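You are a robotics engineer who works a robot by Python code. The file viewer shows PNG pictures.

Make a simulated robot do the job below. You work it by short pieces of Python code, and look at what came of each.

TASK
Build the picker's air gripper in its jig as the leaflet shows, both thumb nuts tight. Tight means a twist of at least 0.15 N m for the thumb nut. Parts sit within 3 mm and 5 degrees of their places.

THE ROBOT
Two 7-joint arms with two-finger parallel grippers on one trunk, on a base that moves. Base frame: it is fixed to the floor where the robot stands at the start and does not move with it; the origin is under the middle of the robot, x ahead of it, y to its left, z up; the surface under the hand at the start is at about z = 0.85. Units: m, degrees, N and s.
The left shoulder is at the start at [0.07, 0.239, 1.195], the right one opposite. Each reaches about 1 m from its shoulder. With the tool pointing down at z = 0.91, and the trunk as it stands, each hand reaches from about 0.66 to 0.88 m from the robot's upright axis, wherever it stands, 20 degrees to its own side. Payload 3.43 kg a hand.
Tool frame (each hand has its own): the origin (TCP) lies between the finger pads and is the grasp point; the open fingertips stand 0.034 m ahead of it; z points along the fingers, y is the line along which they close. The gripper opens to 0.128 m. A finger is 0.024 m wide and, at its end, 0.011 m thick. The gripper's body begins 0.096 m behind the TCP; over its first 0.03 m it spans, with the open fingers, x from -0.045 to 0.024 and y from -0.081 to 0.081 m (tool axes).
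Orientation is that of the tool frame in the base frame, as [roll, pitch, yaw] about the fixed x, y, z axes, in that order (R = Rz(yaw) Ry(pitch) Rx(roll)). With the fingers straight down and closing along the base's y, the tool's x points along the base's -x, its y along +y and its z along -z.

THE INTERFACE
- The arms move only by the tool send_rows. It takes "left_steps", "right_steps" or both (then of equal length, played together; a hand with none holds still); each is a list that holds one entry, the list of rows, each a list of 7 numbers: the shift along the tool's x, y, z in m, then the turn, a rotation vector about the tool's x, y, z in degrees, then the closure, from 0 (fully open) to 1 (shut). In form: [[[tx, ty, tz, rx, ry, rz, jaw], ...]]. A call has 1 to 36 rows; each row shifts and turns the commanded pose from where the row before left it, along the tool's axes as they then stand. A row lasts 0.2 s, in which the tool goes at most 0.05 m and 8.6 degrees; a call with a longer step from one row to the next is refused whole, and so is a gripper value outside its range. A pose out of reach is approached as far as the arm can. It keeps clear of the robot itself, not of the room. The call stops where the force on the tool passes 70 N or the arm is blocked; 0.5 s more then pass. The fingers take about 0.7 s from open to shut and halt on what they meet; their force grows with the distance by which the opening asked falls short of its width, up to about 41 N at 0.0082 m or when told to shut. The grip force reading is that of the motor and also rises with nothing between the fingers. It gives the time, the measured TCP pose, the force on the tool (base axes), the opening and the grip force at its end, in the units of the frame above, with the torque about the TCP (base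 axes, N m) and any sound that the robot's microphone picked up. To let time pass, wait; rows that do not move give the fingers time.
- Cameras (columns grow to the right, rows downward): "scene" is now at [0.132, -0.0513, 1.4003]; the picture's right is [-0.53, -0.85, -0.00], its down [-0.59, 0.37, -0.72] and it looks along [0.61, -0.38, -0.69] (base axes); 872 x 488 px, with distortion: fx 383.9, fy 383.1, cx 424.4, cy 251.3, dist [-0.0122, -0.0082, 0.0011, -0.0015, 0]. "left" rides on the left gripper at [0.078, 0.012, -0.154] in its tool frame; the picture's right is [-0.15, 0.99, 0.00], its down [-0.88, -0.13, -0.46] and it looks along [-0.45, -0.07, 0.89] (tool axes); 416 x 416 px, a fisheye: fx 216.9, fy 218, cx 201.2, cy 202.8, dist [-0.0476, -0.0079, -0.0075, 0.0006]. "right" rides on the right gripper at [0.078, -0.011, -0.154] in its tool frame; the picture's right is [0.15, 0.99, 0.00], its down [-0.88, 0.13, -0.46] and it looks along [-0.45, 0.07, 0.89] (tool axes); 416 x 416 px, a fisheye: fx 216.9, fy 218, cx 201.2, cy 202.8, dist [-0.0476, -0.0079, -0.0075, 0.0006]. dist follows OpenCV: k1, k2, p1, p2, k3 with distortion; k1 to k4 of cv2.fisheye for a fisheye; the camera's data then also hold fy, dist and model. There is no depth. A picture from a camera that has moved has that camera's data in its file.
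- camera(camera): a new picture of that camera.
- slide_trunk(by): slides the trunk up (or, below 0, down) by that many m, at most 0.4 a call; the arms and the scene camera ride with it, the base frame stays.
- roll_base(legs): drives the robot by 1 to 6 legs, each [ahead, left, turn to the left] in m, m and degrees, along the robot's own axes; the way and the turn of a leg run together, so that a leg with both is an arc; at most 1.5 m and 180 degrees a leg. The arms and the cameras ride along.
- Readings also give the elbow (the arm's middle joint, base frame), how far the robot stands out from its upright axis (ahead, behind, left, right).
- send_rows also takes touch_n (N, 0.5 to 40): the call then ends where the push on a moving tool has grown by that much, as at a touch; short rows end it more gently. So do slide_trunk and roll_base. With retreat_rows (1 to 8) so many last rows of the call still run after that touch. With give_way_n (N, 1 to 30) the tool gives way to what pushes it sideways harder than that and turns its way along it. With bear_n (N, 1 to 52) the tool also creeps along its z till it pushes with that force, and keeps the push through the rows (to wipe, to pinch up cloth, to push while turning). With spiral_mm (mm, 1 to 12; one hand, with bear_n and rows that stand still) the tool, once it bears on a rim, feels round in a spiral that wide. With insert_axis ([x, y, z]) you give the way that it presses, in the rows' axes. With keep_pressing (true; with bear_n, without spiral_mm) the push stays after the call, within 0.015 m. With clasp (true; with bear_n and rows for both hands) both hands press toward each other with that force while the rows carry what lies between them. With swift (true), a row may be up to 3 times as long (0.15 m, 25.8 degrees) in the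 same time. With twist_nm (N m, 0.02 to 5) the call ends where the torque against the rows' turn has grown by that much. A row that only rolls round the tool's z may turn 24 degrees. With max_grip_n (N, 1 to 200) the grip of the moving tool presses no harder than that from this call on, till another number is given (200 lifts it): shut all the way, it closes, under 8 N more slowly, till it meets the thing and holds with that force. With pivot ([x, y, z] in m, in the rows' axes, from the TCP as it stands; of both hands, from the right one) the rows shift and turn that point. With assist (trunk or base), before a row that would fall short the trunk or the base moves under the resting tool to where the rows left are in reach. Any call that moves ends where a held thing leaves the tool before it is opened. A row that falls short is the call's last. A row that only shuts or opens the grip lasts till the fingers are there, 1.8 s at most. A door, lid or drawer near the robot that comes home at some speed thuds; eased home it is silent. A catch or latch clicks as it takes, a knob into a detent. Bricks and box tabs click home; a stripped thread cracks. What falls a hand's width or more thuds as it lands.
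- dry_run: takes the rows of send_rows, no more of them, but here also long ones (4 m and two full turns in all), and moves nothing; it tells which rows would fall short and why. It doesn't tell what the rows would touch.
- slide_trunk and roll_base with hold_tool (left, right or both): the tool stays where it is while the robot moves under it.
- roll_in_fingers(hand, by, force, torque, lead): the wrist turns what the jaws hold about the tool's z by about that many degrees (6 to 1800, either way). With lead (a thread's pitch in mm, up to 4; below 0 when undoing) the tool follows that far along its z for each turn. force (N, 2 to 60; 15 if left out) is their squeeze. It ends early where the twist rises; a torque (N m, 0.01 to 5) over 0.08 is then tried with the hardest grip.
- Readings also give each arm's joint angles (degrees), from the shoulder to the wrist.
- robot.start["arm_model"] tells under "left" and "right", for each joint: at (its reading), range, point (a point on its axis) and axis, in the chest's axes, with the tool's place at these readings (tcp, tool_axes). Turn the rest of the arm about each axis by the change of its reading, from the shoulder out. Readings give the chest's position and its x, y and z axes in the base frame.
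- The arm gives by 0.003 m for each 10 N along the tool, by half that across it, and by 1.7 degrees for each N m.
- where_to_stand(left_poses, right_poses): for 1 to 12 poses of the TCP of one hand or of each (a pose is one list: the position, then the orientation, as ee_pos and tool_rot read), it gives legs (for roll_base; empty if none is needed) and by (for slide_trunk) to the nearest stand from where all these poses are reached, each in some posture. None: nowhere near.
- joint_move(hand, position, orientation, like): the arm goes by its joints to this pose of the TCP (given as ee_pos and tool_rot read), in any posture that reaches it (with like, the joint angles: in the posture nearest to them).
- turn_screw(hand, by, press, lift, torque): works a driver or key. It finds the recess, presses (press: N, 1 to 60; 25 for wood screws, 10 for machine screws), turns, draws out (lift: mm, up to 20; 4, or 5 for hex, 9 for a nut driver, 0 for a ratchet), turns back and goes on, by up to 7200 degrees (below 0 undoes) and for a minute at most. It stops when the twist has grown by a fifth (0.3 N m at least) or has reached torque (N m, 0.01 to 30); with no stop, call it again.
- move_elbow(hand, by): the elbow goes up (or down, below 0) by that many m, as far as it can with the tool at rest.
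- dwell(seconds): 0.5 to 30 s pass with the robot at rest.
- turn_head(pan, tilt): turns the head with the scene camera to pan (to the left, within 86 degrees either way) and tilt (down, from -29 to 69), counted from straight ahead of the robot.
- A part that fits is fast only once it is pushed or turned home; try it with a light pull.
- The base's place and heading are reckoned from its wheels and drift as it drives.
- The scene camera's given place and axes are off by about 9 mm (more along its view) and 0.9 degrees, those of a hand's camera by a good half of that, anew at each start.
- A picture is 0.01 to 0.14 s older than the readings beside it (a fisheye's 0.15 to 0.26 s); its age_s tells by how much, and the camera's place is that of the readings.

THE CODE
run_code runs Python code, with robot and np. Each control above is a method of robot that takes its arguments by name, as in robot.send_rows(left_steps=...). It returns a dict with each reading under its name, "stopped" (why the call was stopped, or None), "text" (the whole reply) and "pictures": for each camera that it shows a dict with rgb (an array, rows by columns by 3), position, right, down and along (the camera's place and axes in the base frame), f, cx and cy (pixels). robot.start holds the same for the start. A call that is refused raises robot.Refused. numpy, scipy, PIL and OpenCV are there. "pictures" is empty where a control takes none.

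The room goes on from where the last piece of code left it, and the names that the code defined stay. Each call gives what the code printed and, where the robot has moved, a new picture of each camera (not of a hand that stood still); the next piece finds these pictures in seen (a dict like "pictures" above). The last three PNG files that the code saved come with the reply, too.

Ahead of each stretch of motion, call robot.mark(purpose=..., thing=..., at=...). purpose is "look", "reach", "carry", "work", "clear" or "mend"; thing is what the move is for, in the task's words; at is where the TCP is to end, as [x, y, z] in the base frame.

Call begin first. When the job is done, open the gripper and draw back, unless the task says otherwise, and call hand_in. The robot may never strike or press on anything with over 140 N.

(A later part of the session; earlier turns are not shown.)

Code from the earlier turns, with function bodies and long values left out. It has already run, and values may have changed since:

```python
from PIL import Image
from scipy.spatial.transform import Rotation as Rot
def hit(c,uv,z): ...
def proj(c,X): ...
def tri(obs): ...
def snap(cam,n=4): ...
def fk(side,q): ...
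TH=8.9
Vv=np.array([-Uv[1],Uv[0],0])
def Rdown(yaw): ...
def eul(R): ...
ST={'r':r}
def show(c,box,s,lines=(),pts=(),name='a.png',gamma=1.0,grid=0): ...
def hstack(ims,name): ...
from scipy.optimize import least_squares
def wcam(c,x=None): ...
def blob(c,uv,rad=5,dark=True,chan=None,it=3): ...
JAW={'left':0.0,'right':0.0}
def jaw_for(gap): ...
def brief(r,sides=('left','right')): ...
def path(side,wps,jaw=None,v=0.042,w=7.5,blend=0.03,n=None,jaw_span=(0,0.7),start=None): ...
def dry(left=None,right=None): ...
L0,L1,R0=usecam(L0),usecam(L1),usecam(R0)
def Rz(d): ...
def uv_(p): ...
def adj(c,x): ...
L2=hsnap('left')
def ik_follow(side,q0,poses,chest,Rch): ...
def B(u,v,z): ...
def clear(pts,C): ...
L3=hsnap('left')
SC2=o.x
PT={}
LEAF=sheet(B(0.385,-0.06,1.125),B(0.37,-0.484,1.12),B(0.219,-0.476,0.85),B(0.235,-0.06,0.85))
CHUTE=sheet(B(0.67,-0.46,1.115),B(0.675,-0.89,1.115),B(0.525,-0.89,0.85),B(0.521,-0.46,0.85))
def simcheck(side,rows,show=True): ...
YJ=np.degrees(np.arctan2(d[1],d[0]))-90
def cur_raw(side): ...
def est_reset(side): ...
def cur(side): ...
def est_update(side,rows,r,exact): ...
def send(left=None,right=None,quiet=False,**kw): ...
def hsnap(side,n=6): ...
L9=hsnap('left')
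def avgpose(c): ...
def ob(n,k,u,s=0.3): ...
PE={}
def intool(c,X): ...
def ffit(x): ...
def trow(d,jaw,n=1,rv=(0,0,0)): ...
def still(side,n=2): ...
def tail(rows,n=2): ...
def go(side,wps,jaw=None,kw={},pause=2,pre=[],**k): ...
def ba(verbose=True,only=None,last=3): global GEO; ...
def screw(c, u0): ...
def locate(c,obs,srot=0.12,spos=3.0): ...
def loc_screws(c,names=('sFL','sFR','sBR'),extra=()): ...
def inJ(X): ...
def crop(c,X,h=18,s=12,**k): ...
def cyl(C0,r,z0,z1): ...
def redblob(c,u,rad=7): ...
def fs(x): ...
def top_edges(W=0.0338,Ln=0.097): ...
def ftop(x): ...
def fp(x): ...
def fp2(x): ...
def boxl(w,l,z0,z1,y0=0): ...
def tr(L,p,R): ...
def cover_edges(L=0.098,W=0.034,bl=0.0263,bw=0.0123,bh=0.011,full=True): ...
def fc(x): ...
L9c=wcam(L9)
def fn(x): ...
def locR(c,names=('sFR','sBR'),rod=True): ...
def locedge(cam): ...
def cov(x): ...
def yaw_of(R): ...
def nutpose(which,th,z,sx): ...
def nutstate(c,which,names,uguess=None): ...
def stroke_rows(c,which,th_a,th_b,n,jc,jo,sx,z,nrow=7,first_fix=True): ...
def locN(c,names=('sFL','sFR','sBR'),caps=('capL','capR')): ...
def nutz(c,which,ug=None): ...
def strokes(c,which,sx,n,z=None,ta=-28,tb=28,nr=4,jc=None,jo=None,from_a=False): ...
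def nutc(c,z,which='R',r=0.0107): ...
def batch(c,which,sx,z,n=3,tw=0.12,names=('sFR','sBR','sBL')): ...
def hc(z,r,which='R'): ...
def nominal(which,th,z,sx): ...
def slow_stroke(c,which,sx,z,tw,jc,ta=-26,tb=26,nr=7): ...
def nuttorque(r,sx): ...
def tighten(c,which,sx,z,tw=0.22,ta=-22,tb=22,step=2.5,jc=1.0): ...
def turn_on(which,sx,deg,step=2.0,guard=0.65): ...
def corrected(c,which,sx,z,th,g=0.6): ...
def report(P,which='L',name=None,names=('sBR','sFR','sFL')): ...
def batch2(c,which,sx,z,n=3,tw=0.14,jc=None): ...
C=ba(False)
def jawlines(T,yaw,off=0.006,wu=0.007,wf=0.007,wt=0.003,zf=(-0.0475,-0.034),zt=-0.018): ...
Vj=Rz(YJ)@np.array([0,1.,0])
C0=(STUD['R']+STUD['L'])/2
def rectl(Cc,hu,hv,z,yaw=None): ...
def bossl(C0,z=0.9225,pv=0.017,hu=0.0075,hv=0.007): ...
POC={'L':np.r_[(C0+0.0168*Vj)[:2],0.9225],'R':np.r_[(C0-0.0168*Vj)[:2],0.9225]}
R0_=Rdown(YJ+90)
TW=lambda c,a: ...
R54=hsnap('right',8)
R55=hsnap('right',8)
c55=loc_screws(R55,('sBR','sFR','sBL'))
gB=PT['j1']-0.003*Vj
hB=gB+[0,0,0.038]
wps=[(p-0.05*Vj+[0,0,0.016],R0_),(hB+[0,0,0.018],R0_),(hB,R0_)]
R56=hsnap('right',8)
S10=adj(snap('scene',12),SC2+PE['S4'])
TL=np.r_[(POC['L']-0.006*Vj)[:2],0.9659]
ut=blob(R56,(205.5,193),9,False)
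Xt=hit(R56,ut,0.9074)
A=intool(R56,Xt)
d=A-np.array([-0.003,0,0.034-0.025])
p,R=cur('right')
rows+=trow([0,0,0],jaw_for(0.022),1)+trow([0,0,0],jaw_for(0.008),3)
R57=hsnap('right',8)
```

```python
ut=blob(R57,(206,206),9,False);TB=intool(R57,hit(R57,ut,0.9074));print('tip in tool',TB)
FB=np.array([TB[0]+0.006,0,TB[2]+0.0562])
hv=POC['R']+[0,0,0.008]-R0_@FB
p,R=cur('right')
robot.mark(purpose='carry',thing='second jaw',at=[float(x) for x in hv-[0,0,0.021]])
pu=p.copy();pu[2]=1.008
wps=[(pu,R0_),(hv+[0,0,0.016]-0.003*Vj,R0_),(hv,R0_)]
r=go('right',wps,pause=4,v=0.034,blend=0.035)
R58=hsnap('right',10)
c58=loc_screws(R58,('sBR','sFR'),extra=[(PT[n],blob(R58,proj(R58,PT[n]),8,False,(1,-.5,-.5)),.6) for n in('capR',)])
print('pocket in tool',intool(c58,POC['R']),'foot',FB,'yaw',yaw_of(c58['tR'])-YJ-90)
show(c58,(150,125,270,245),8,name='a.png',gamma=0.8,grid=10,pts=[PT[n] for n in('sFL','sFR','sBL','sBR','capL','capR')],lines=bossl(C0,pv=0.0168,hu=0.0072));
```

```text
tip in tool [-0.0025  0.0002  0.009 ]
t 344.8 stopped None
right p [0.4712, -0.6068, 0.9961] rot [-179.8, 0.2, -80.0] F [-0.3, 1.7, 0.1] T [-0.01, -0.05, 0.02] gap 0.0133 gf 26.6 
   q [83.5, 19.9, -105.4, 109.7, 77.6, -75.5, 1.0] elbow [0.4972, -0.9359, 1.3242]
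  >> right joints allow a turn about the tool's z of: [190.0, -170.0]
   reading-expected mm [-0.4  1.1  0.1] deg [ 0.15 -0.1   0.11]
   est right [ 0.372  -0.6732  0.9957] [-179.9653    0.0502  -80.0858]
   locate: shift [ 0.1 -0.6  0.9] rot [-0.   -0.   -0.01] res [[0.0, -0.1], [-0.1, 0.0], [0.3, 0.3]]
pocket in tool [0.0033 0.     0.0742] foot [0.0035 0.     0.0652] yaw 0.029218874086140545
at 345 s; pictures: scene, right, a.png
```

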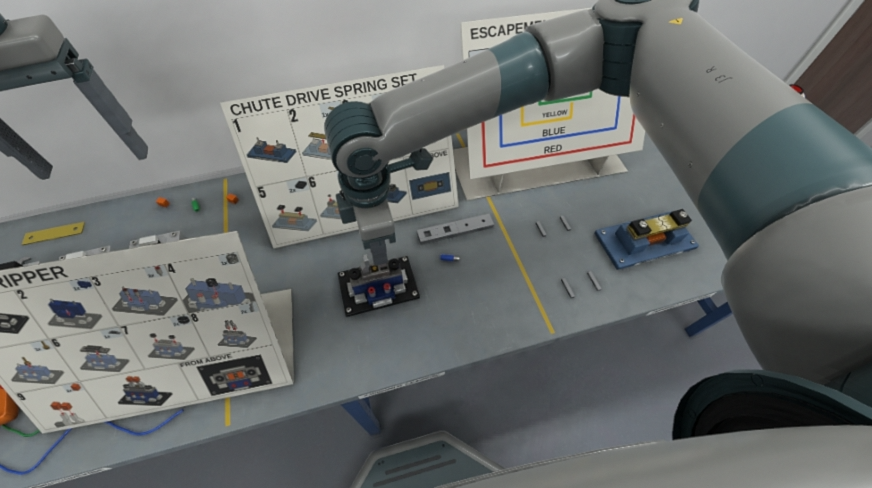

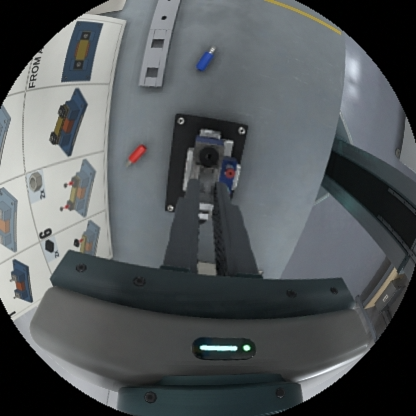

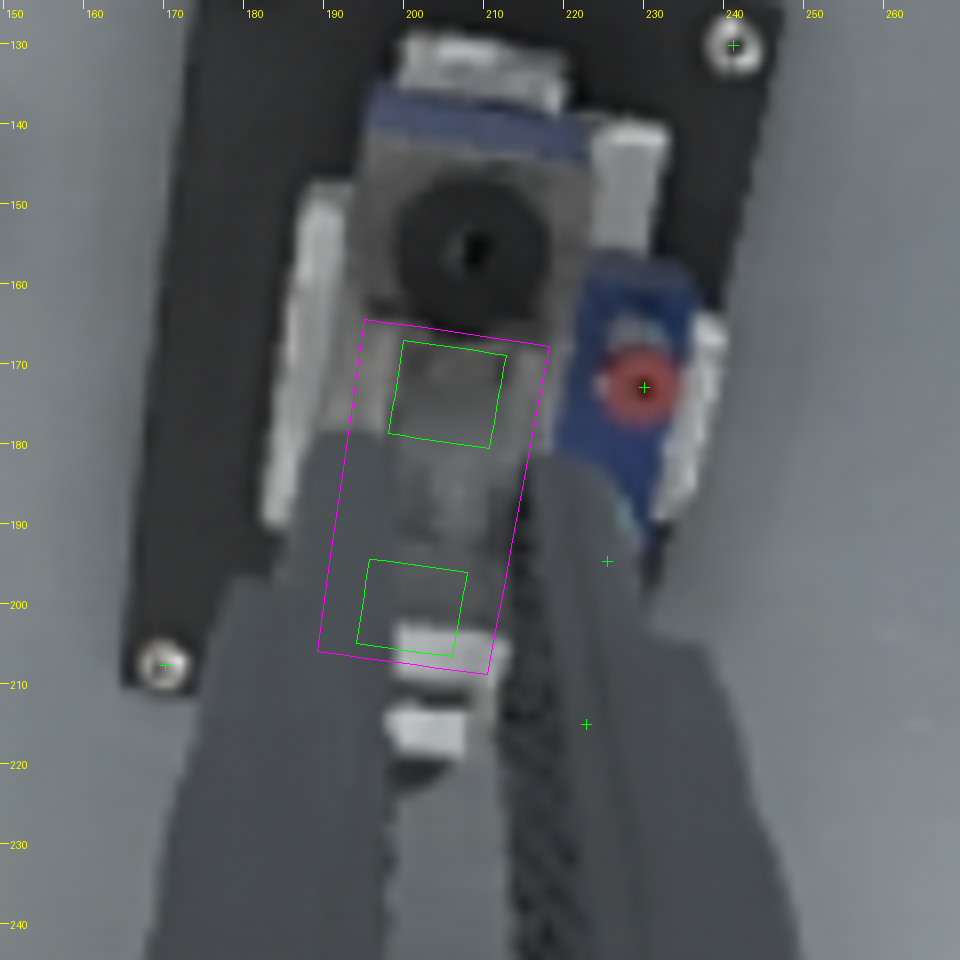

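```python
j=JAW['right']
rows=trow([-0.0002,0,0.003],j,1)+trow([0,0,0.023],j,8)
r=send(right=rows,touch_n=5)
R59=hsnap('right',8);c59=loc_screws(R59,('sBR','sFR','sBL'))
A=intool(c59,POC['R']);print('pocket in tool',A,'depth',FB[2]-A[2])
if FB[2]-A[2]>0.010:
    robot.mark(purpose='work',thing='second jaw',at=[float(x) for x in cur('right')[0]])
    r=send(right=still('right',5),bear_n=15)
    R60=hsnap('right',8);c60=loc_screws(R60,('sBR','sFR','sBL'));A=intool(c60,POC['R']);print('pocket in tool',A,'depth',FB[2]-A[2],blob(R60,(206,206),9,False),ut)
```

```text
t 347.2 stopped stopped in row 9 (right hand): the force on the tool changed by as much as was asked; the commanded pose now lies on the row's line, as far along as the tool got
right p [0.4703, -0.6083, 0.9758] rot [179.9, 0.1, -80.1] F [-0.6, -0.6, -0.2] T [-0.04, 0.07, -0.03] gap 0.0133 gf 26.5 
   q [81.5, 19.5, -106.2, 108.3, 75.8, -74.6, 0.6] elbow [0.4921, -0.9322, 1.3151]
  >> right joints allow a turn about the tool's z of: [190.0, -170.0]
  >> stopped in row 9 (right hand): the force on the tool changed by as much as was asked; the commanded pose now lies on the row's line, as far along as the tool got
   est right [ 0.3716 -0.6732  0.9751] [179.8961   0.0586 -80.0321]
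   locate: shift [ 1.1 -1.   0.5] rot [ 0.01 -0.01 -0.01] res [[0.1, 0.1], [-0.1, -0.1], [-0.1, 0.1]]
pocket in tool [0.0029 0.0005 0.0532] depth 0.012048548485682063
t 348.4 stopped None
right p [0.4702, -0.6081, 0.9756] rot [-179.8, 0.0, -80.0] F [-0.7, -1.7, 15.4] T [-0.17, 0.03, -0.04] gap 0.0133 gf 26.4 
   q [81.4, 19.4, -106.2, 108.0, 75.7, -74.7, 0.4] elbow [0.4943, -0.9335, 1.3103]
  >> right joints allow a turn about the tool's z of: [180.0, -170.0]
   est right [ 0.3714 -0.6728  0.9755] [-179.8223   -0.0647  -79.9865]
   locate: shift [ 0.8 -1.1 -0.4] rot [ 0.01 -0.01 -0.01] res [[0.1, -0.0], [-0.1, -0.1], [-0.1, 0.1]]
pocket in tool [0.0031 0.0002 0.0526] depth 0.012631802028279217 [205.6026 206.5225] [205.5334 205.8071]
at 348 s; pictures: scene, right
```

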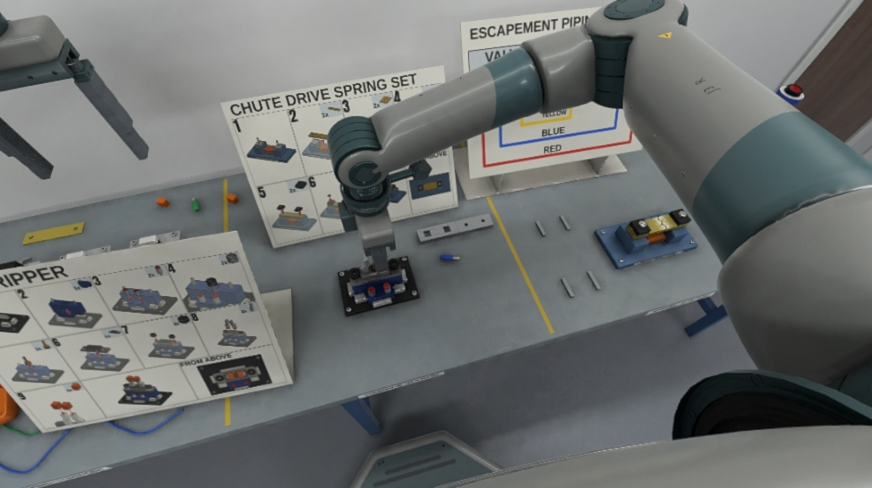

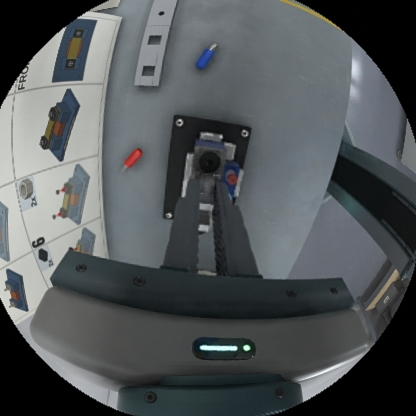

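```python
def orange(c,minpx=8):
    from scipy import ndimage as ni
    a=np.asarray(c['rgb'],float);m=(a[...,0]>1.45*a[...,1])&(a[...,1]>1.25*a[...,2])&(a[...,0]>70)
    lab,n=ni.label(m);out=[]
    for i in range(1,n+1):
        ys,xs=np.nonzero(lab==i)
        if minpx<=len(xs)<900:out.append((round(xs.mean(),1),round(ys.mean(),1),len(xs)))
    return out
S11=adj(snap('scene',16),SC2+PE['S4']);L10=hsnap('left',16)
for n,cc in(('S11',S11),('L10',L10),('L0',L0),('L1',L1),('L2',L2),('L3',L3),('L9',L9)):print(n,orange(cc))
Image.fromarray(L10['rgb']).resize((832,832),Image.BICUBIC).save('b.png')
```

```text
S11 [(np.float64(268.8), np.float64(148.4), 39), (np.float64(231.5), np.float64(197.9), 78), (np.float64(162.5), np.float64(201.9), 79), (np.float64(655.5), np.float64(236.7), 114), (np.float64(239.4), np.float64(373.8), 36), (np.float64(230.9), np.float64(375.5), 37), (np.float64(132.6), np.float64(378.3), 44), (np.float64(75.6), np.float64(385.9), 33), (np.float64(6.2), np.float64(406.7), 449), (np.float64(61.2), np.float64(405.1), 100)]
L10 [(np.float64(337.0), np.float64(63.2), 217), (np.float64(339.8), np.float64(100.1), 290), (np.float64(195.1), np.float64(206.7), 54), (np.float64(252.7), np.float64(210.5), 46)]
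L0 [(np.float64(281.5), np.float64(3.7), 41), (np.float64(223.1), np.float64(196.2), 65), (np.float64(157.2), np.float64(202.4), 61)]
L1 [(np.float64(58.7), np.float64(107.0), 124), (np.float64(132.4), np.float64(156.8), 158)]
L2 [(np.float64(21.6), np.float64(107.1), 183), (np.float64(108.7), np.float64(162.8), 327)]
L3 [(np.float64(113.7), np.float64(199.9), 43)]
L9 [(np.float64(336.6), np.float64(63.0), 213), (np.float64(339.4), np.float64(99.8), 297), (np.float64(195.1), np.float64(206.4), 55), (np.float64(252.6), np.float64(210.2), 45)]
at 348 s; pictures: b.png
```

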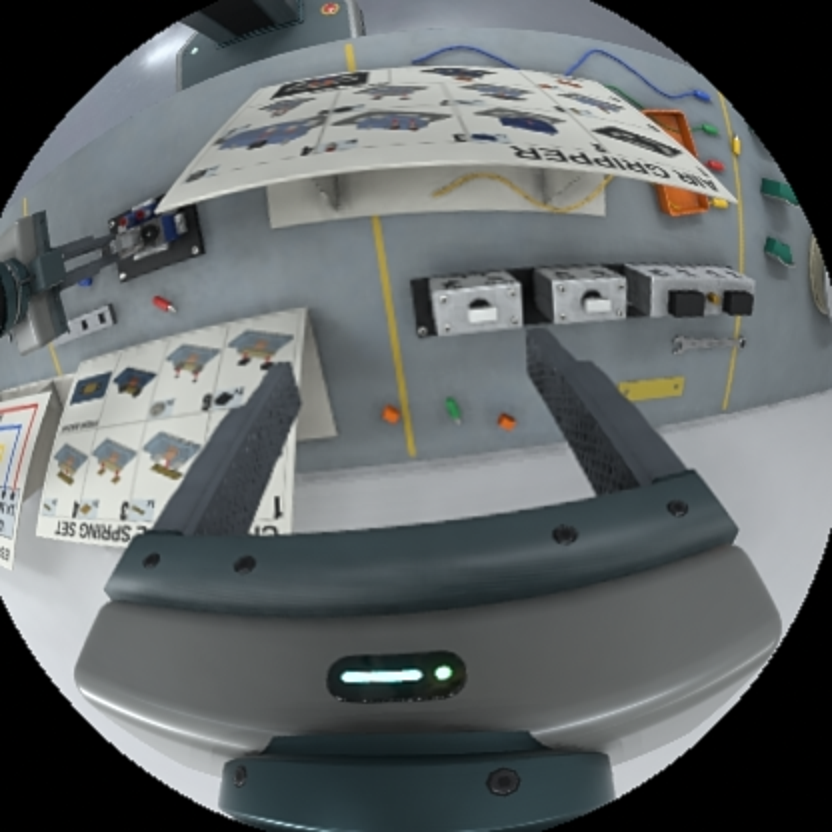

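```python
def cr(c,u,h,s,**k):return show(c,(int(u[0]-h),int(u[1]-h),int(u[0]+h),int(u[1]+h)),s,name=None,grid=5,**k)
o=Image.new('RGB',(1600,640))
for i,(cc,us) in enumerate([(L2,[(108.7,162.8),(21.6,107.1)]),(L1,[(132.4,156.8),(58.7,107)]),(L0,[(223.1,196.2),(157.2,202.4)]),(L10,[(252.7,210.5),(195.1,206.7)]),(S11,[(162.5,201.9),(231.5,197.9)])]):
    for k,u_ in enumerate(us):o.paste(cr(cc,u_,16,10,gamma=0.9),(320*i,320*k))
o.save('a.png')
L9c=C['L9']
for a,b in(((252.6,210.2),(162.5,201.9)),((195.1,206.4),(231.5,197.9))):
    X,res=tri([(L9c,a),(S11,b)]);print(uv_(X),res,uv_(hit(L9c,a,0.858)),uv_(hit(S11,b,0.858)))
print([k for k in L2.keys()])
```

```text
Traceback (most recent call last):
  File "code130", line 6, in <module>
    L9c=C['L9']
        ~^^^^^^
KeyError: 'L9'
at 348 s; pictures: a.png
```

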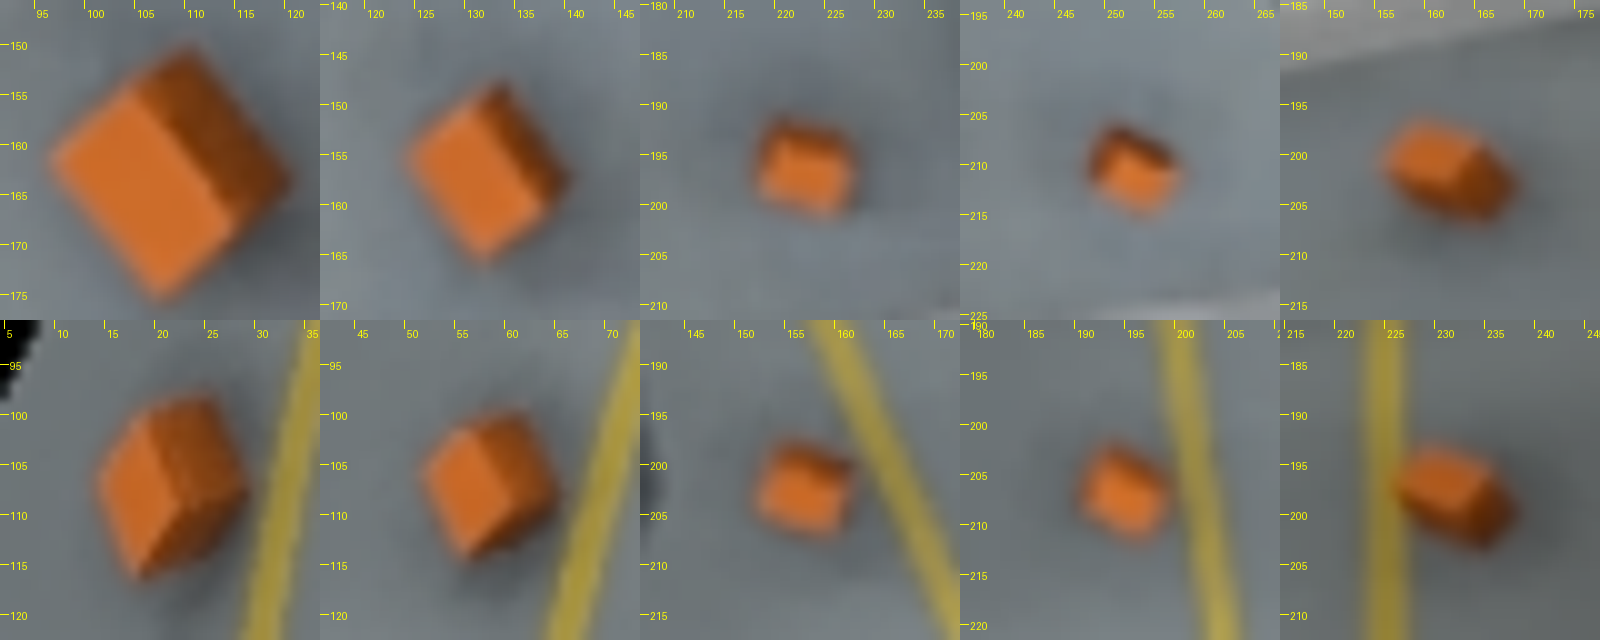

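```python
print(list(L2.keys()))
c2=wcam(L2) if 'tp' in L2 else L2
def boxfit(c,top,bot,z0=0.850):
    X=hit(c,np.mean(top,0),z0+0.016);a=hit(c,top[2],z0+0.016)-hit(c,top[1],z0+0.016)
    def corners(x):
        Rr=Rz(x[2]);sg=[(-1,1),(-1,-1),(1,-1),(1,1)]
        return [np.r_[x[:2],z0+x[5]]+Rr@np.array([p*x[3]/2,s_*q*x[4]/2,0]) for p,q in sg]
    best=None
    for s_ in(1,-1):
        def f(x):
            K=corners(x);return np.r_[np.concatenate([proj(c,K[i])-top[i] for i in range(4)]),np.concatenate([proj(c,K[i]-[0,0,x[5]])-u_ for i,u_ in bot.items()])]
        o=least_squares(f,[X[0],X[1],np.degrees(np.arctan2(a[1],a[0])),0.018,0.013,0.016],x_scale=[1e-3,1e-3,1,1e-3,1e-3,1e-3])
        if o.x[4]>0 and(best is None or o.cost<best.cost):best=o
    x=best.x;print('uv',uv_(np.r_[x[:2],z0]),'long axis heading rel table %.1f'%((x[2]-TH)%180),'dims',np.round(x[3:]*1000,1),'cost %.2f'%best.cost);return x
A_=np.array
x1=boxfit(c2,A_([(96.5,161.5),(104.8,153.8),(115.2,168.6),(107.8,175.8)]),{1:A_((110.8,150.0)),2:A_((121,163.7))})
x2=boxfit(c2,A_([(14.2,106.5),(19,99.5),(22.8,109.3),(18.5,116.6)]),{1:A_((25.8,98.2)),2:A_((29.6,108.2))})
for a,b in(((252.7,210.5),(162.5,201.9)),((195.1,206.7),(231.5,197.9))):
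    X,res=tri([(L10,a),(S11,b)]);print(uv_(X),res,uv_(hit(L10,a,0.858)),uv_(hit(S11,b,0.858)))
print(uv_(hit(L10,(205,228),0.85)),uv_(hit(L10,(160,234),0.85)),uv_(hit(L10,(300,212),0.85)))
print('chute leaflet corners',uv_(hit(L10,(153,154),0.85)),uv_(hit(L10,(168.5,217.5),0.85)))
print('manifold',[uv_(hit(L10,u_,0.86)) for u_ in((205,139),(209,167),(260,163))],[uv_(hit(L10,u_,0.90)) for u_ in((218,167),(260,163),(313,159))])
print('green',uv_(hit(L10,(225,200),0.855)),uv_(hit(L10,(230,213),0.855)))
```

```text
['position', 'right', 'down', 'along', 'f', 'cx', 'cy', 'fy', 'dist', 'model', 'age_s', 'rgb', 'tp', 'tR', 'side', 'gap', 'nom', 'rp', 'rR', '_sp', '_spid']
uv [ 0.7133 -0.2068  0.85  ] long axis heading rel table 55.8 dims [19.2 12.9 16.1] cost 0.28
uv [ 0.6819 -0.3645  0.85  ] long axis heading rel table 51.8 dims [19.5 13.3 14.7] cost 0.29
[ 0.7161 -0.218   0.8549] [array([ 0.2, -0.2]), array([ 0.2, -0.3])] [ 0.715  -0.2192  0.858 ] [ 0.7122 -0.2196  0.858 ]
[ 0.6808 -0.3771  0.8594] [array([ 0.1, -0.2]), array([ 0.1, -0.3])] [ 0.6823 -0.3777  0.858 ] [ 0.6814 -0.3762  0.858 ]
[ 0.7609 -0.3598  0.85  ] [ 0.767  -0.4982  0.85  ] [ 0.7462 -0.0648  0.85  ]
chute leaflet corners [ 0.5228 -0.4638  0.85  ] [ 0.7121 -0.4596  0.85  ]
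manifold [array([ 0.5018, -0.3285,  0.86  ]), array([ 0.574 , -0.3274,  0.86  ]), array([ 0.5771, -0.1966,  0.86  ])] [array([ 0.5629, -0.3064,  0.9   ]), array([ 0.5634, -0.2064,  0.9   ]), array([ 0.5627, -0.0621,  0.9   ])]
green [ 0.6737 -0.2949  0.855 ] [ 0.7163 -0.2839  0.855 ]
at 348 s; pictures: none, as the robot has not moved
```

```python
r=ST['r'];Rch=Rz(r['robot x, y, heading'][2]);qL=np.array(r['left_joint angles'])
CH=cur('left')[0]-Rch@fk('left',qL)[0];print(CH,uv_(fk('left',qL)[2]@Rch.T+CH))
RNG=np.array(robot.start['arm_model']['left']['range'])
PAD={1:(B(0.715,-0.219,0.858),55.8),2:(B(0.6818,-0.3772,0.858),53)}
Ry=lambda a:Rot.from_euler('y',a,degrees=True).as_matrix()
def padR(h,al):return Rdown(TH+h+90)@Ry(al)
def sols(p,R,ch=CH,N=120,seed=0):
    rg=np.random.default_rng(seed);out=[]
    for k in range(N):
        q0=rg.uniform(RNG[:,0],RNG[:,1]);q0[:4]=np.array([115,48,-115,70])+rg.normal(0,25,4)
        q,pts,e=ik_follow('left',q0,[(p,R)],ch,Rch)[0];q=(q+180)%360-180
        if e<1e-3 and np.all(q>RNG[:,0]+2) and np.all(q<RNG[:,1]-2):out.append((clear(pts,LEAF),clear(pts,CHUTE),q,uv_(pts[3])))
    out.sort(key=lambda x:-x[0]);return out
def showsol(name,p,R,n=3,ch=CH):
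    s=sols(p,R,ch,60);print(name,len(s))
    for x in s[:n]:print('    leaf %.3f chute %.3f'%x[:2],np.round(x[2]),np.round(x[3],2))
for al in(25,35):
    for k in(1,2):
        R=padR(PAD[k][1],al);showsol(f'pad{k} tilt{al}',PAD[k][0]-0.027*R[:,2],R,2)
    R=Rdown(YJ+90)@Ry(al);showsol(f'place L tilt{al}',TL-0.027*R[:,2],R,3)
```

```text
[-0.0228 -0.6578  1.3782] [[-0.0573 -0.4806  1.3784]
 [-0.0571 -0.4044  1.3782]
 [ 0.0204 -0.3087  1.4152]
 [ 0.227  -0.1053  1.4983]
 [ 0.323  -0.1636  1.4906]
 [ 0.4758 -0.3305  1.4558]
 [ 0.4764 -0.3305  1.4008]]
pad1 tilt25 0
pad2 tilt25 37
    leaf 0.137 chute 0.137 [  85.   22. -144.   53.  150.  -23.  142.] [ 0.34 -0.26  1.32]
    leaf 0.124 chute 0.137 [  82.   26. -132.   53.  -50.   27.  -28.] [ 0.33 -0.24  1.3 ]
place L tilt25 22
    leaf 0.085 chute 0.282 [  94.   24. -125.  114. -103.   33.    4.] [ 0.35 -0.26  1.39]
    leaf 0.085 chute 0.282 [  89.   27. -118.  114. -104.   40.    1.] [ 0.34 -0.24  1.35]
    leaf 0.085 chute 0.282 [  94.   24. -126.  114. -103.   33.    4.] [ 0.35 -0.26  1.39]
pad1 tilt35 37
    leaf 0.077 chute 0.308 [  72.   26. -145.   20.   10.   41.  -79.] [ 0.31 -0.23  1.24]
    leaf 0.072 chute 0.308 [  71.   27. -135.   20.   -2.   41.  -76.] [ 0.31 -0.23  1.23]
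pad2 tilt35 33
    leaf 0.111 chute 0.157 [  85.   26. -145.   59.   -2.   12.  -68.] [ 0.33 -0.23  1.32]
    leaf 0.110 chute 0.157 [  84.   27. -143.   59.   -6.   12.  -65.] [ 0.33 -0.23  1.31]
place L tilt35 24
    leaf 0.047 chute 0.273 [ 103.   19. -144.  114. -129.    6.   33.] [ 0.35 -0.29  1.44]
    leaf 0.047 chute 0.273 [ 102.   20. -142.  114. -119.    7.   22.] [ 0.35 -0.28  1.44]
    leaf 0.047 chute 0.273 [  96.   25. -134.  114. -106.   15.    5.] [ 0.34 -0.24  1.4 ]
at 348 s; pictures: none, as the robot has not moved
```

```python
def cont(p,R,ch,q0):
    """postures along the swivel, in the present wrist branch"""
    out=[]
    s=[x for x in sols(p,R,ch,50) if x[2][5]>0]
    return s
for dz in(0,-0.06,-0.10,-0.14):
    ch=CH+[0,0,dz]
    for al in(20,26):
        line=f'dz {dz} tilt {al}:'
        for k in(1,2):
            R=padR(PAD[k][1],al);s=cont(PAD[k][0]-0.027*R[:,2],R,ch,qL)
            line+=f'  pad{k} '+('%.3f %s'%(s[0][0],np.round(s[0][2]).astype(int).tolist()) if s else 'none')
        R=Rdown(YJ+90)@Ry(al);s=cont(TL-0.027*R[:,2],R,ch,qL);line+='  place '+('%.3f'%s[0][0] if s else 'none')
        print(line)
```

```text
dz 0 tilt 20:  pad1 none  pad2 0.137 [83, 22, -135, 48, -47, 33, -28]  place 0.103
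dz 0 tilt 26:  pad1 none  pad2 0.121 [82, 26, -132, 54, -50, 26, -28]  place 0.081
dz -0.06 tilt 20:  pad1 0.084 [79, 14, 144, 16, 62, 58, -69]  pad2 0.138 [91, 24, -140, 57, -47, 33, -24]  place 0.103
dz -0.06 tilt 26:  pad1 0.099 [83, 28, -144, 31, -12, 42, -60]  pad2 0.121 [90, 28, -137, 62, -50, 26, -23]  place 0.081
dz -0.1 tilt 20:  pad1 0.101 [87, 11, 144, 30, 63, 57, -75]  pad2 0.135 [96, 25, -142, 61, -46, 33, -22]  place 0.103
dz -0.1 tilt 26:  pad1 0.075 [84, 34, -123, 38, -42, 45, -47]  pad2 0.119 [96, 29, -140, 66, -49, 26, -22]  place 0.081
dz -0.14 tilt 20:  pad1 0.102 [92, 9, 143, 36, 64, 58, -77]  pad2 0.129 [101, 25, -143, 64, -45, 35, -21]  place 0.103
dz -0.14 tilt 26:  pad1 0.070 [90, 36, -127, 43, -42, 45, -44]  pad2 0.114 [101, 29, -141, 69, -48, 28, -21]  place 0.081
at 348 s; pictures: none, as the robot has not moved
```

```python
def cont(p,R,ch):return [x for x in sols(p,R,ch,50) if x[2][5]>0 and x[2][2]<0]
for dv,dz in((0.15,0),(0.25,0),(0.25,-0.05),(0.35,0),(0.35,-0.05)):
    ch=CH+[0,0,dz]+dv*Vv
    for al in(22,):
        print(f'dv {dv} dz {dz} tilt {al}:')
        for k in(1,2):
            R=padR(PAD[k][1],al);s=cont(PAD[k][0]-0.027*R[:,2],R,ch)
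            print(f'    pad{k} ',[('%.3f'%x[0],np.round(x[2]).astype(int).tolist()) for x in (s[:1]+s[len(s)//2:len(s)//2+1])])
        R=Rdown(YJ+90)@Ry(al);s=cont(TL-0.027*R[:,2],R,ch);print('    place',[('%.3f'%x[0],np.round(x[2]).astype(int).tolist()) for x in (s[:1]+s[len(s)//2:len(s)//2+1])])
R=padR(55.8,22);p=PAD[1][0]-0.027*R[:,2];R2=padR(53,22);p2=PAD[2][0]-0.027*R2[:,2];R3=Rdown(YJ+90)@Ry(22);p3=TL-0.027*R3[:,2]
print(robot.where_to_stand(left_poses=[[float(x) for x in(*a,*eul(b))] for a,b in((p,R),(p2,R2),(p3,R3))])['text'][:400])
```

```text
dv 0.15 dz 0 tilt 22:
    pad1  [('0.118', [78, 20, -128, 35, -46, 38, -33]), ('0.089', [72, 22, -103, 35, -73, 44, -27])]
    pad2  [('0.150', [85, 9, -143, 51, -48, 26, -11]), ('0.107', [75, 16, -111, 52, -85, 39, 0])]
    place [('0.096', [94, 3, -122, 100, -97, 36, 11]), ('0.096', [87, 6, -113, 100, -101, 46, 9])]
dv 0.25 dz 0 tilt 22:
    pad1  [('0.138', [81, 10, -141, 39, -38, 32, -24]), ('0.093', [72, 16, -105, 39, -80, 43, -13])]
    pad2  [('0.140', [82, 0, -138, 44, -56, 30, -1]), ('0.101', [74, 6, -110, 44, -88, 42, 5])]
    place [('0.096', [101, -16, -132, 86, -73, 25, 4]), ('0.096', [88, -8, -115, 86, -93, 43, 7])]
dv 0.25 dz -0.05 tilt 22:
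    pad1  [('0.143', [89, 12, -145, 48, -37, 31, -21]), ('0.089', [78, 19, -109, 48, -80, 44, -7])]
    pad2  [('0.143', [89, 2, -139, 52, -57, 30, 3]), ('0.095', [79, 8, -111, 52, -89, 44, 10])]
    place [('0.096', [103, -12, -125, 89, -76, 32, 5]), ('0.096', [105, -14, -128, 89, -72, 29, 3])]
dv 0.35 dz 0 tilt 22:
    pad1  [('0.131', [80, 1, -142, 33, -41, 33, -15]), ('0.092', [72, 6, -106, 33, -82, 44, -7])]
    pad2  [('0.103', [75, -13, -135, 23, -54, 39, -5]), ('0.081', [70, -10, -106, 23, -86, 45, -2])]
    place [('0.096', [83, -20, -111, 67, -89, 49, -1]), ('0.096', [75, -18, -99, 67, -101, 59, -2])]
dv 0.35 dz -0.05 tilt 22:
    pad1  [('0.138', [87, 3, -144, 44, -42, 32, -10]), ('0.091', [78, 10, -108, 44, -84, 46, 1])]
    pad2  [('0.117', [84, -10, -137, 37, -55, 37, 3]), ('0.080', [76, -5, -109, 37, -88, 47, 9])]
    place [('0.096', [85, -19, -104, 70, -91, 55, 1]), ('0.096', [87, -19, -106, 70, -88, 53, 1])]
legs: [[0.0, 0.15, 0.0], [0.0, 0.0, -30.0]]
by: -0.2
at 348 s; pictures: scene
```

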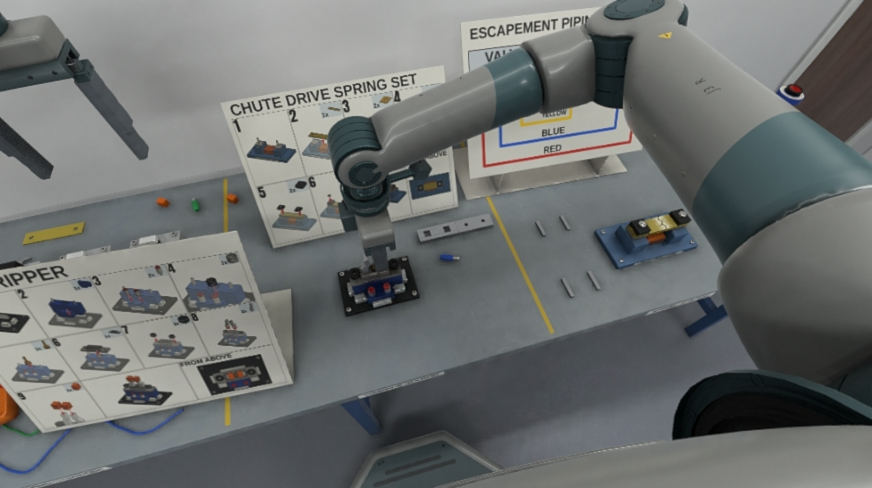

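```python
HB=[((-0.012,-0.04,-0.096),(0.012,0.04,0.034)),((-0.045,-0.081,-0.126),(0.024,0.081,-0.096)),((-0.05,-0.085,-0.17),(0.04,0.085,-0.126)),((0.03,-0.02,-0.2),(0.115,0.045,-0.14)),((-0.05,-0.05,-0.28),(0.05,0.05,-0.17))]
def handclear(p,R,Cl):
    Q=(Cl-p)@R;return min(np.linalg.norm(np.maximum(0,np.maximum(np.array(a)-Q,Q-np.array(b))),axis=1).min() for a,b in HB)
def wallclear(p,R,uw=0.783):
    return min(uw-uv_(p+R@np.array([x,y,z]))[0] for a,b in HB for x in(a[0],b[0]) for y in(a[1],b[1]) for z in(a[2],b[2]))
g=np.mgrid[0:1:12j,0:1:40j].reshape(2,-1).T
MANI=np.array([B(0.49+0.09*a,-0.33+0.45*b,0.93) for a,b in g])
CHB=np.array([B(0.67+0.045*a,-0.46-0.43*b,1.115-0.265*a) for a,b in g])
def poses_of(p,R,rows):
    o=[]
    for w in rows:
        p=p+R@np.array(w[:3]);R=R@Rot.from_rotvec(np.radians(w[3:6])).as_matrix();o.append((p,R))
    return o
def chk(P_,q,ch,Rc_=None,sh=np.zeros(3)):
    o=ik_follow('left',q,P_,ch,Rch if Rc_ is None else Rc_);Q=np.array([x[0] for x in o])
    print('  hand: leaf %.3f chute %.3f manifold %.3f wall %.3f'%(min(handclear(p,R,LEAF+sh) for p,R in P_),min(handclear(p,R,np.vstack([CHUTE,CHB])+sh) for p,R in P_),min(handclear(p,R,MANI+sh) for p,R in P_),min(wallclear(p-sh,R) for p,R in P_)),
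      '| links: leaf %.3f chute %.3f'%(min(clear(x[1],LEAF+sh) for x in o),min(clear(x[1],CHUTE+sh) for x in o)),'ik err %.4f'%max(x[2] for x in o),'\n  q end',np.round(Q[-1]),'min',np.round(Q.min(0)),'max',np.round(Q.max(0)))
    return Q[-1]
AL=22;PC=np.array([-0.003,0,0.0327]);DV=0.2
RP={k:padR(PAD[k][1],AL) for k in PAD};GP_={k:PAD[k][0]-RP[k]@PC for k in PAD}
RPL=Rdown(YJ+90)@Ry(AL);TIP={'L':TL,'R':np.r_[(POC['R']+0.006*Vj)[:2],0.9659]}
def sim(start,wps,q,ch,name):
    rows=path('left',wps,None,v=0.045,w=8,blend=0.05,start=start);P_=poses_of(*start,rows);print(name,len(rows));return P_[-1],chk(P_,q,ch)
ch=CH+DV*Vv;s=(cur('left')[0]+DV*Vv,cur('left')[1]);q=qL
GAPP=B(0.49,-0.47,1.10)
s,q=sim(s,[(B(0.56,-0.17,1.17),Rdown(TH+100)@Ry(10)),(GP_[1]+B(-0.01,0,0.10),RP[1]),(GP_[1],RP[1])],q,ch,'to pad1')
hvR=TIP['R']+[0,0,0.016]-RPL@PC;hvL=TIP['L']+[0,0,0.016]-RPL@PC
s,q=sim(s,[(GP_[1]+B(-0.02,0,0.12),RP[1]),(GAPP,Rdown(TH+115)@Ry(AL)),(hvR+B(0.01,0,0.05),RPL),(hvR-[0,0,0.02],RPL)],q,ch,'to right tip')
s,q=sim(s,[(hvR+B(0.01,0,0.05),RPL),(GAPP,Rdown(TH+115)@Ry(AL)),(GP_[2]+B(-0.06,0.02,0.13),RP[2]),(GP_[2]+[0,0,0.04],RP[2]),(GP_[2],RP[2])],q,ch,'to pad2')
s,q=sim(s,[(GP_[2]+[0,0,0.04],RP[2]),(GP_[2]+B(-0.06,0.02,0.13),RP[2]),(GAPP,Rdown(TH+115)@Ry(AL)),(hvL+B(0.01,0,0.05),RPL),(hvL-[0,0,0.02],RPL)],q,ch,'to left tip')
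```

```text
to pad1 23
  hand: leaf 0.100 chute 0.182 manifold 0.036 wall 0.020 | links: leaf 0.118 chute 0.284 ik err 0.0001 
  q end [  77.   18. -120.   39.  -61.   38.  -21.] min [  77.   18. -125.   39.  -74.   38. -129.] max [ 115.   48. -116.   99.  -61.   81.  -10.]
to right tip 19
  hand: leaf 0.039 chute 0.068 manifold 0.051 wall 0.023 | links: leaf 0.117 chute 0.235 ik err 0.0002 
  q end [  98.  -10. -128.   91.  -84.   30.    9.] min [  80.  -10. -132.   44.  -84.   30.  -18.] max [ 110.   26. -122.  100.  -62.   38.   13.]
to pad2 16
  hand: leaf 0.037 chute 0.024 manifold 0.039 wall 0.053 | links: leaf 0.125 chute 0.130 ik err 0.0001 
  q end [  81.    8. -128.   50.  -70.   33.    1.] min [  81.   -9. -136.   50.  -83.   30.    1.] max [ 110.   16. -123.  100.  -70.   34.   24.]
to left tip 16
  hand: leaf 0.034 chute 0.026 manifold 0.054 wall 0.053 | links: leaf 0.097 chute 0.131 ik err 0.0001 
  q end [  99.   -8. -129.   94.  -86.   28.   10.] min [  83.   -8. -137.   52.  -86.   28.    3.] max [ 110.   16. -124.  100.  -71.   33.   23.]
at 348 s; pictures: none, as the robot has not moved
```

```python
ln=lambda u,z=0.85:[B(u,v,z) for v in np.linspace(-0.45,0.05,14)]
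a=show(L10,(170,185,310,245),8,name=None,grid=10,lines=[ln(0.783),(ln(0.76),(0,255,0))])
b=show(S11,(90,160,250,220),7,name=None,grid=10,lines=[ln(0.783),(ln(0.76),(0,255,0))])
o=Image.new('RGB',(1120,900));o.paste(a,(0,0));o.paste(b,(0,480));o.save('a.png')
show(c2,(20,130,220,290),5,name='b.png',grid=20,lines=[ln(0.783),(ln(0.76),(0,255,0))]);
```

```text
at 348 s; pictures: a.png, b.png
```

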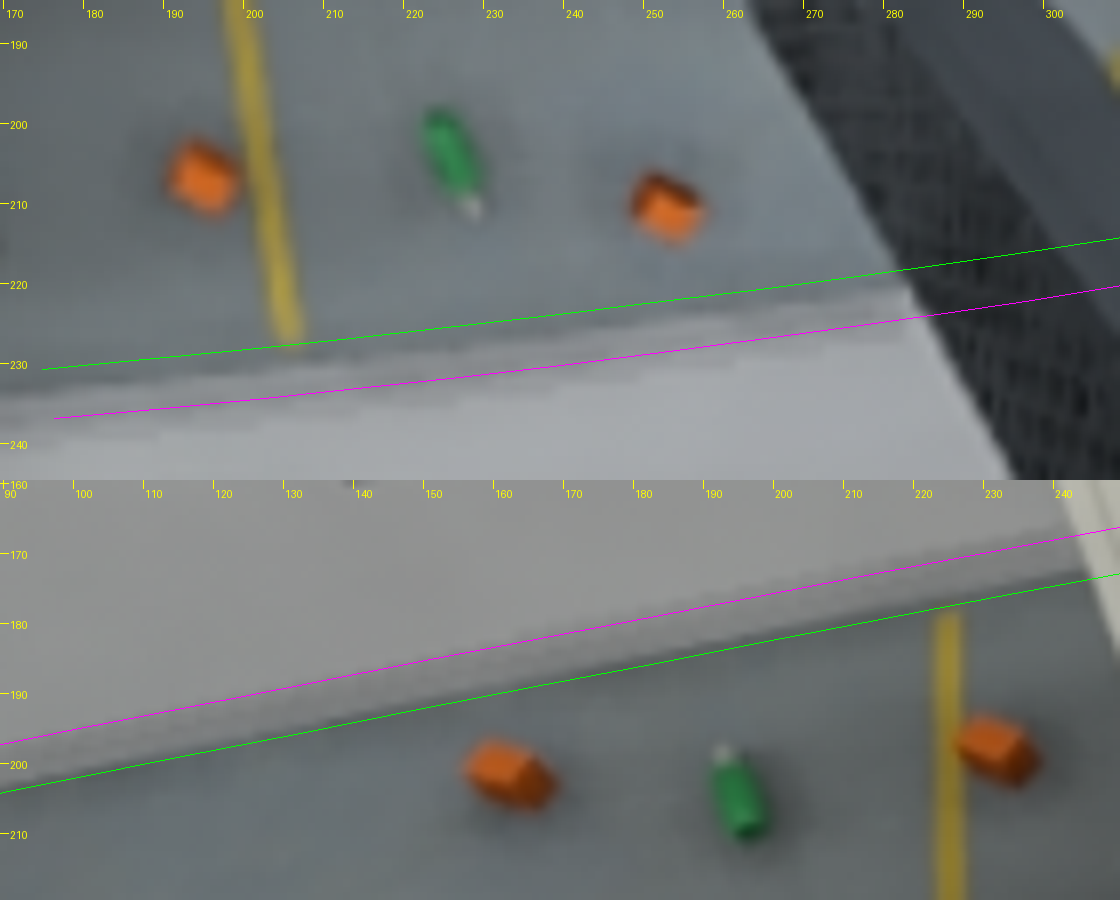

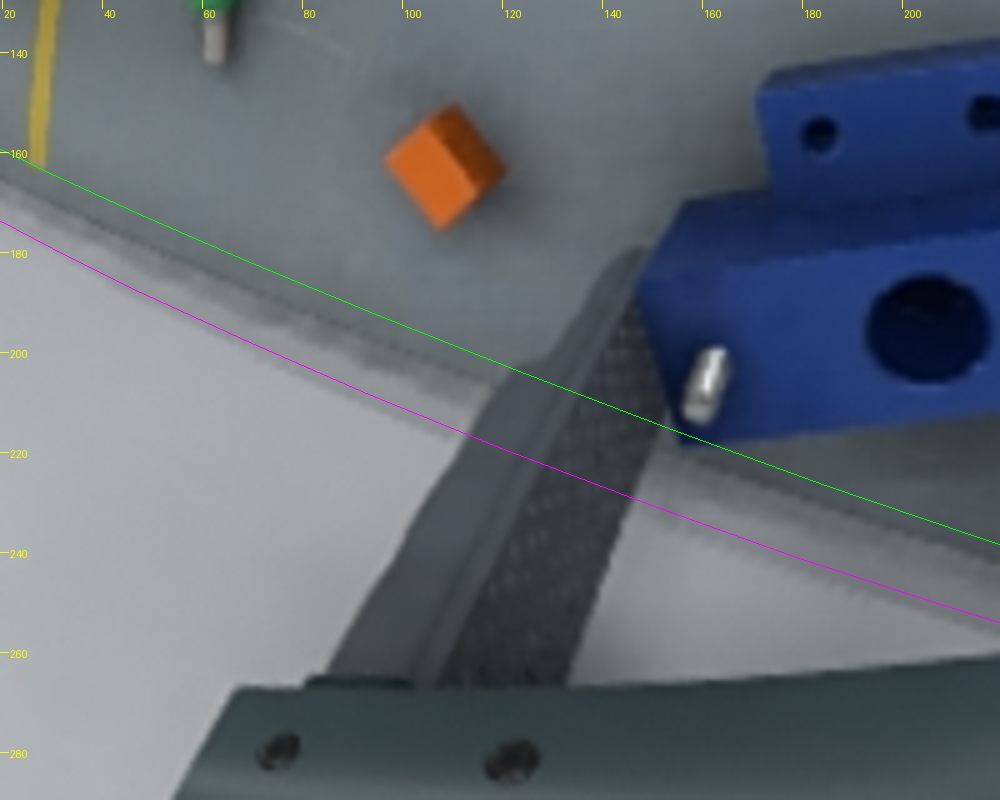

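```python
park=B(0.30,-1.08,1.07)
robot.mark(purpose='clear',thing='second jaw',at=[float(x) for x in park])
r=send(right=[[0,0,0,0,0,0,jaw_for(0.028)]],quiet=True);est_reset('right');p,R=cur('right')
wps=[(p-0.05*Vj+[0,0,0.035],R0_),(park,Rdown(YJ+20))]
rows=path('right',wps,jaw_for(0.05),v=0.047,blend=0.025,jaw_span=(0.3,1));simcheck('right',rows)
t=dry(right=rows);assert 'every row is in reach' in t,t
r=send(right=rows)
S12=adj(snap('scene',12),SC2+PE['S4'])
hstack([crop(S12,C0+[0,0,0.02],h=35,s=9,gamma=0.8),crop(S12,C0+[0,0,0.02],h=35,s=9,gamma=0.8,lines=jawlines(TIP['L'],YJ+180,zf=(-0.0434,-0.034))+jawlines(TIP['R'],YJ,zf=(-0.0434,-0.034)))],'a.png')
show(S12,(300,370,560,488),4,name='b.png',grid=20,lines=[[B(0.165,v,0.3) for v in(-0.8,-0.4)]]);
```

```text
reading-expected mm [ 0.1 -0.2  0.2] deg [ 0.11  0.11 -0.01]
   est right [ 0.3714 -0.6729  0.9756] [-179.8776   -0.0113  -79.9919]
right rows 13 link axes to leaflet 0.209 chute 0.288 end elbow [ 0.0491 -1.2968  1.3726] q [  91.   79. -104.  125.   83.  -79.   25.]
t 353.7 stopped None
right p [0.4633, -1.021, 1.0634] rot [179.7, -0.2, -150.2] F [-0.7, -1.1, -0.3] T [0.04, 0.0, 0.03] gap 0.0504 gf 0.1 
   q [90.7, 79.1, -104.6, 125.1, 82.2, -78.5, 25.6] elbow [0.2505, -1.2749, 1.3728]
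  >> right joints allow a turn about the tool's z of: [140.0, -190.0]
   reading-expected mm [-0.1 -0.7 -6.7] deg [ 0.18  0.32 -0.03]
   est right [ 0.2999 -1.0807  1.0633] [ 179.7244   -0.2398 -150.1483]
at 354 s; pictures: scene, right, a.png, b.png
```

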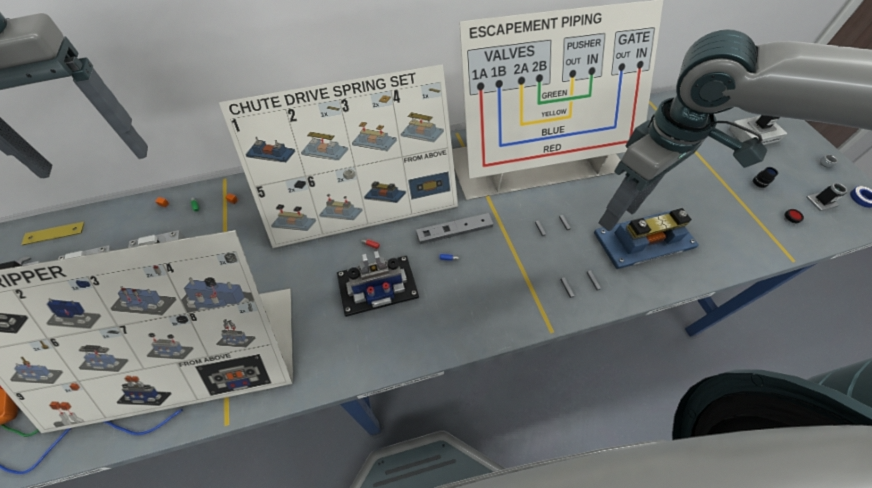

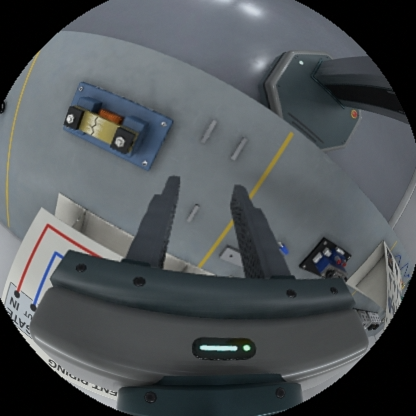

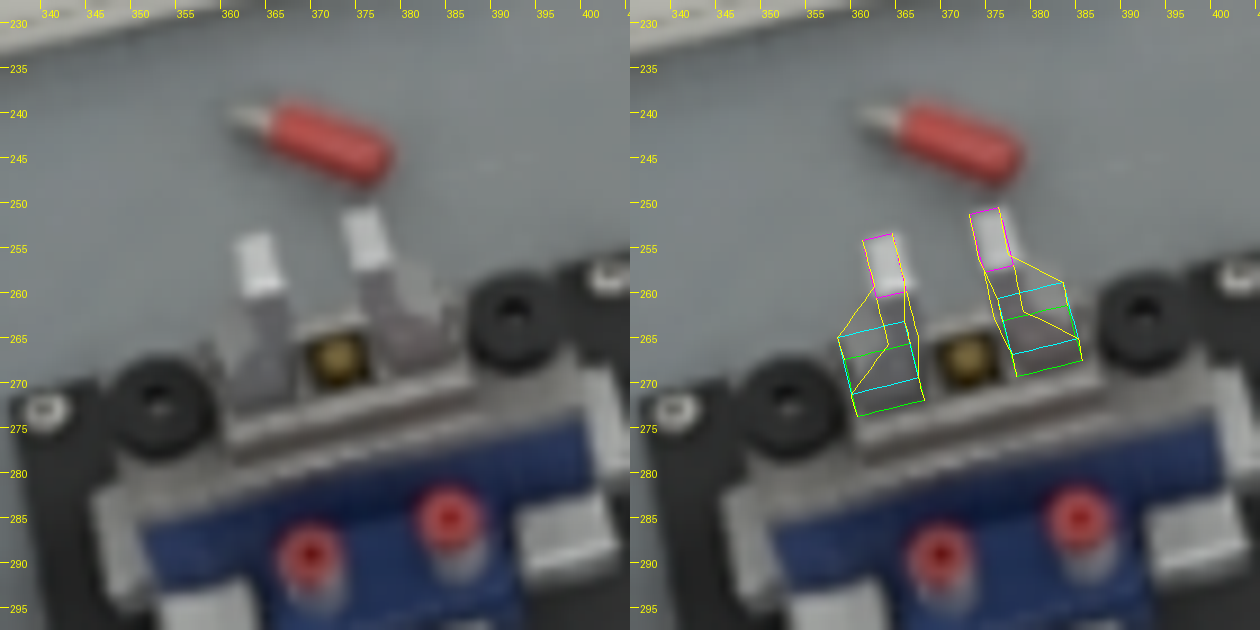

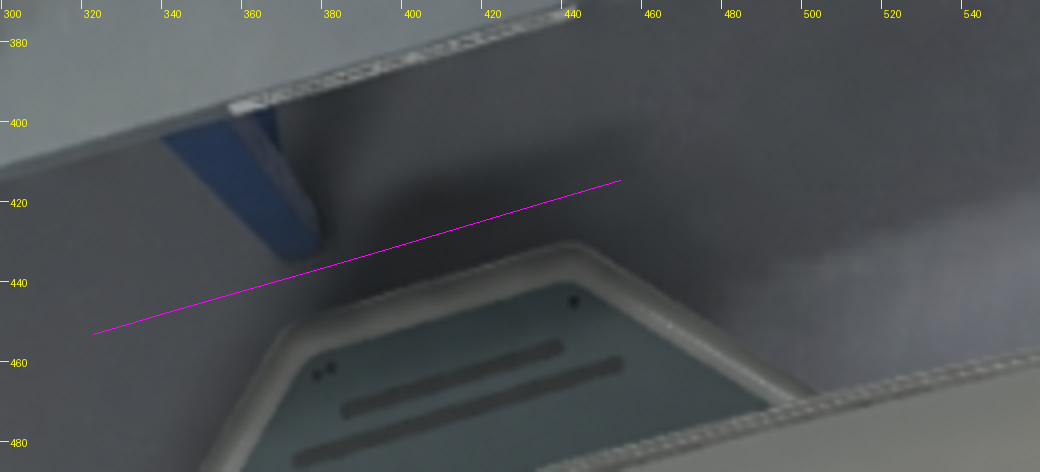

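```python
RP[1]=padR(PAD[1][1],26);GP_[1]=PAD[1][0]-RP[1]@PC
robot.mark(purpose='reach',thing='first pad',at=[float(x) for x in GP_[1]])
r=robot.roll_base(legs=[[0,0.2,0]]);ST['r']=r;brief(r);print(r['robot x, y, heading'],uv_(np.r_[r['robot x, y, heading'][:2],0]))
est_reset('left');est_reset('right')
L11=hsnap('left',12);R61=hsnap('right',12);S13=adj(snap('scene',12),SC2+PE['S4'])
print(orange(L11),orange(S13))
sc=[PT[n] for n in('sFL','sFR','sBL','sBR','capL','capR')]+[TIP['L'],TIP['R']]
hstack([crop(S13,C0,h=50,s=6,gamma=0.9,pts=sc),crop(R61,C0,h=60,s=5,gamma=0.9,pts=sc)],'a.png')
```

```text
t 355.9 stopped None
left p [0.4925, -0.0486, 1.2178] rot [179.9, 0.3, -169.9] F [0.3, -0.4, 0.3] T [-0.01, 0.04, 0.02] gap 0.1116 gf 0.2 
   q [115.8, 48.2, -116.0, 100.5, -74.8, 80.9, -131.3] elbow [0.2064, 0.1317, 1.4988]
right p [0.4322, -0.8162, 1.0628] rot [179.7, -0.1, -149.9] F [0.3, 0.8, 0.7] T [-0.03, 0.0, 0.02] gap 0.0504 gf 0.0 
   q [90.7, 79.0, -104.6, 125.2, 82.1, -78.5, 25.7] elbow [0.219, -1.0738, 1.3733]
[-0.0603, -0.4565, 9.1] [-0.1302 -0.4417  0.    ]
[(np.float64(181.7), np.float64(218.0), 43)] [(np.float64(372.0), np.float64(129.4), 34), (np.float64(472.2), np.float64(173.2), 20), (np.float64(318.3), np.float64(181.0), 77), (np.float64(250.8), np.float64(184.1), 74), (np.float64(736.1), np.float64(217.3), 84), (np.float64(357.5), np.float64(343.6), 32), (np.float64(349.3), np.float64(345.5), 32), (np.float64(259.4), np.float64(346.9), 37), (np.float64(204.9), np.float64(354.3), 35), (np.float64(187.7), np.float64(373.9), 101)]
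at 356 s; pictures: scene, right, left, a.png
```

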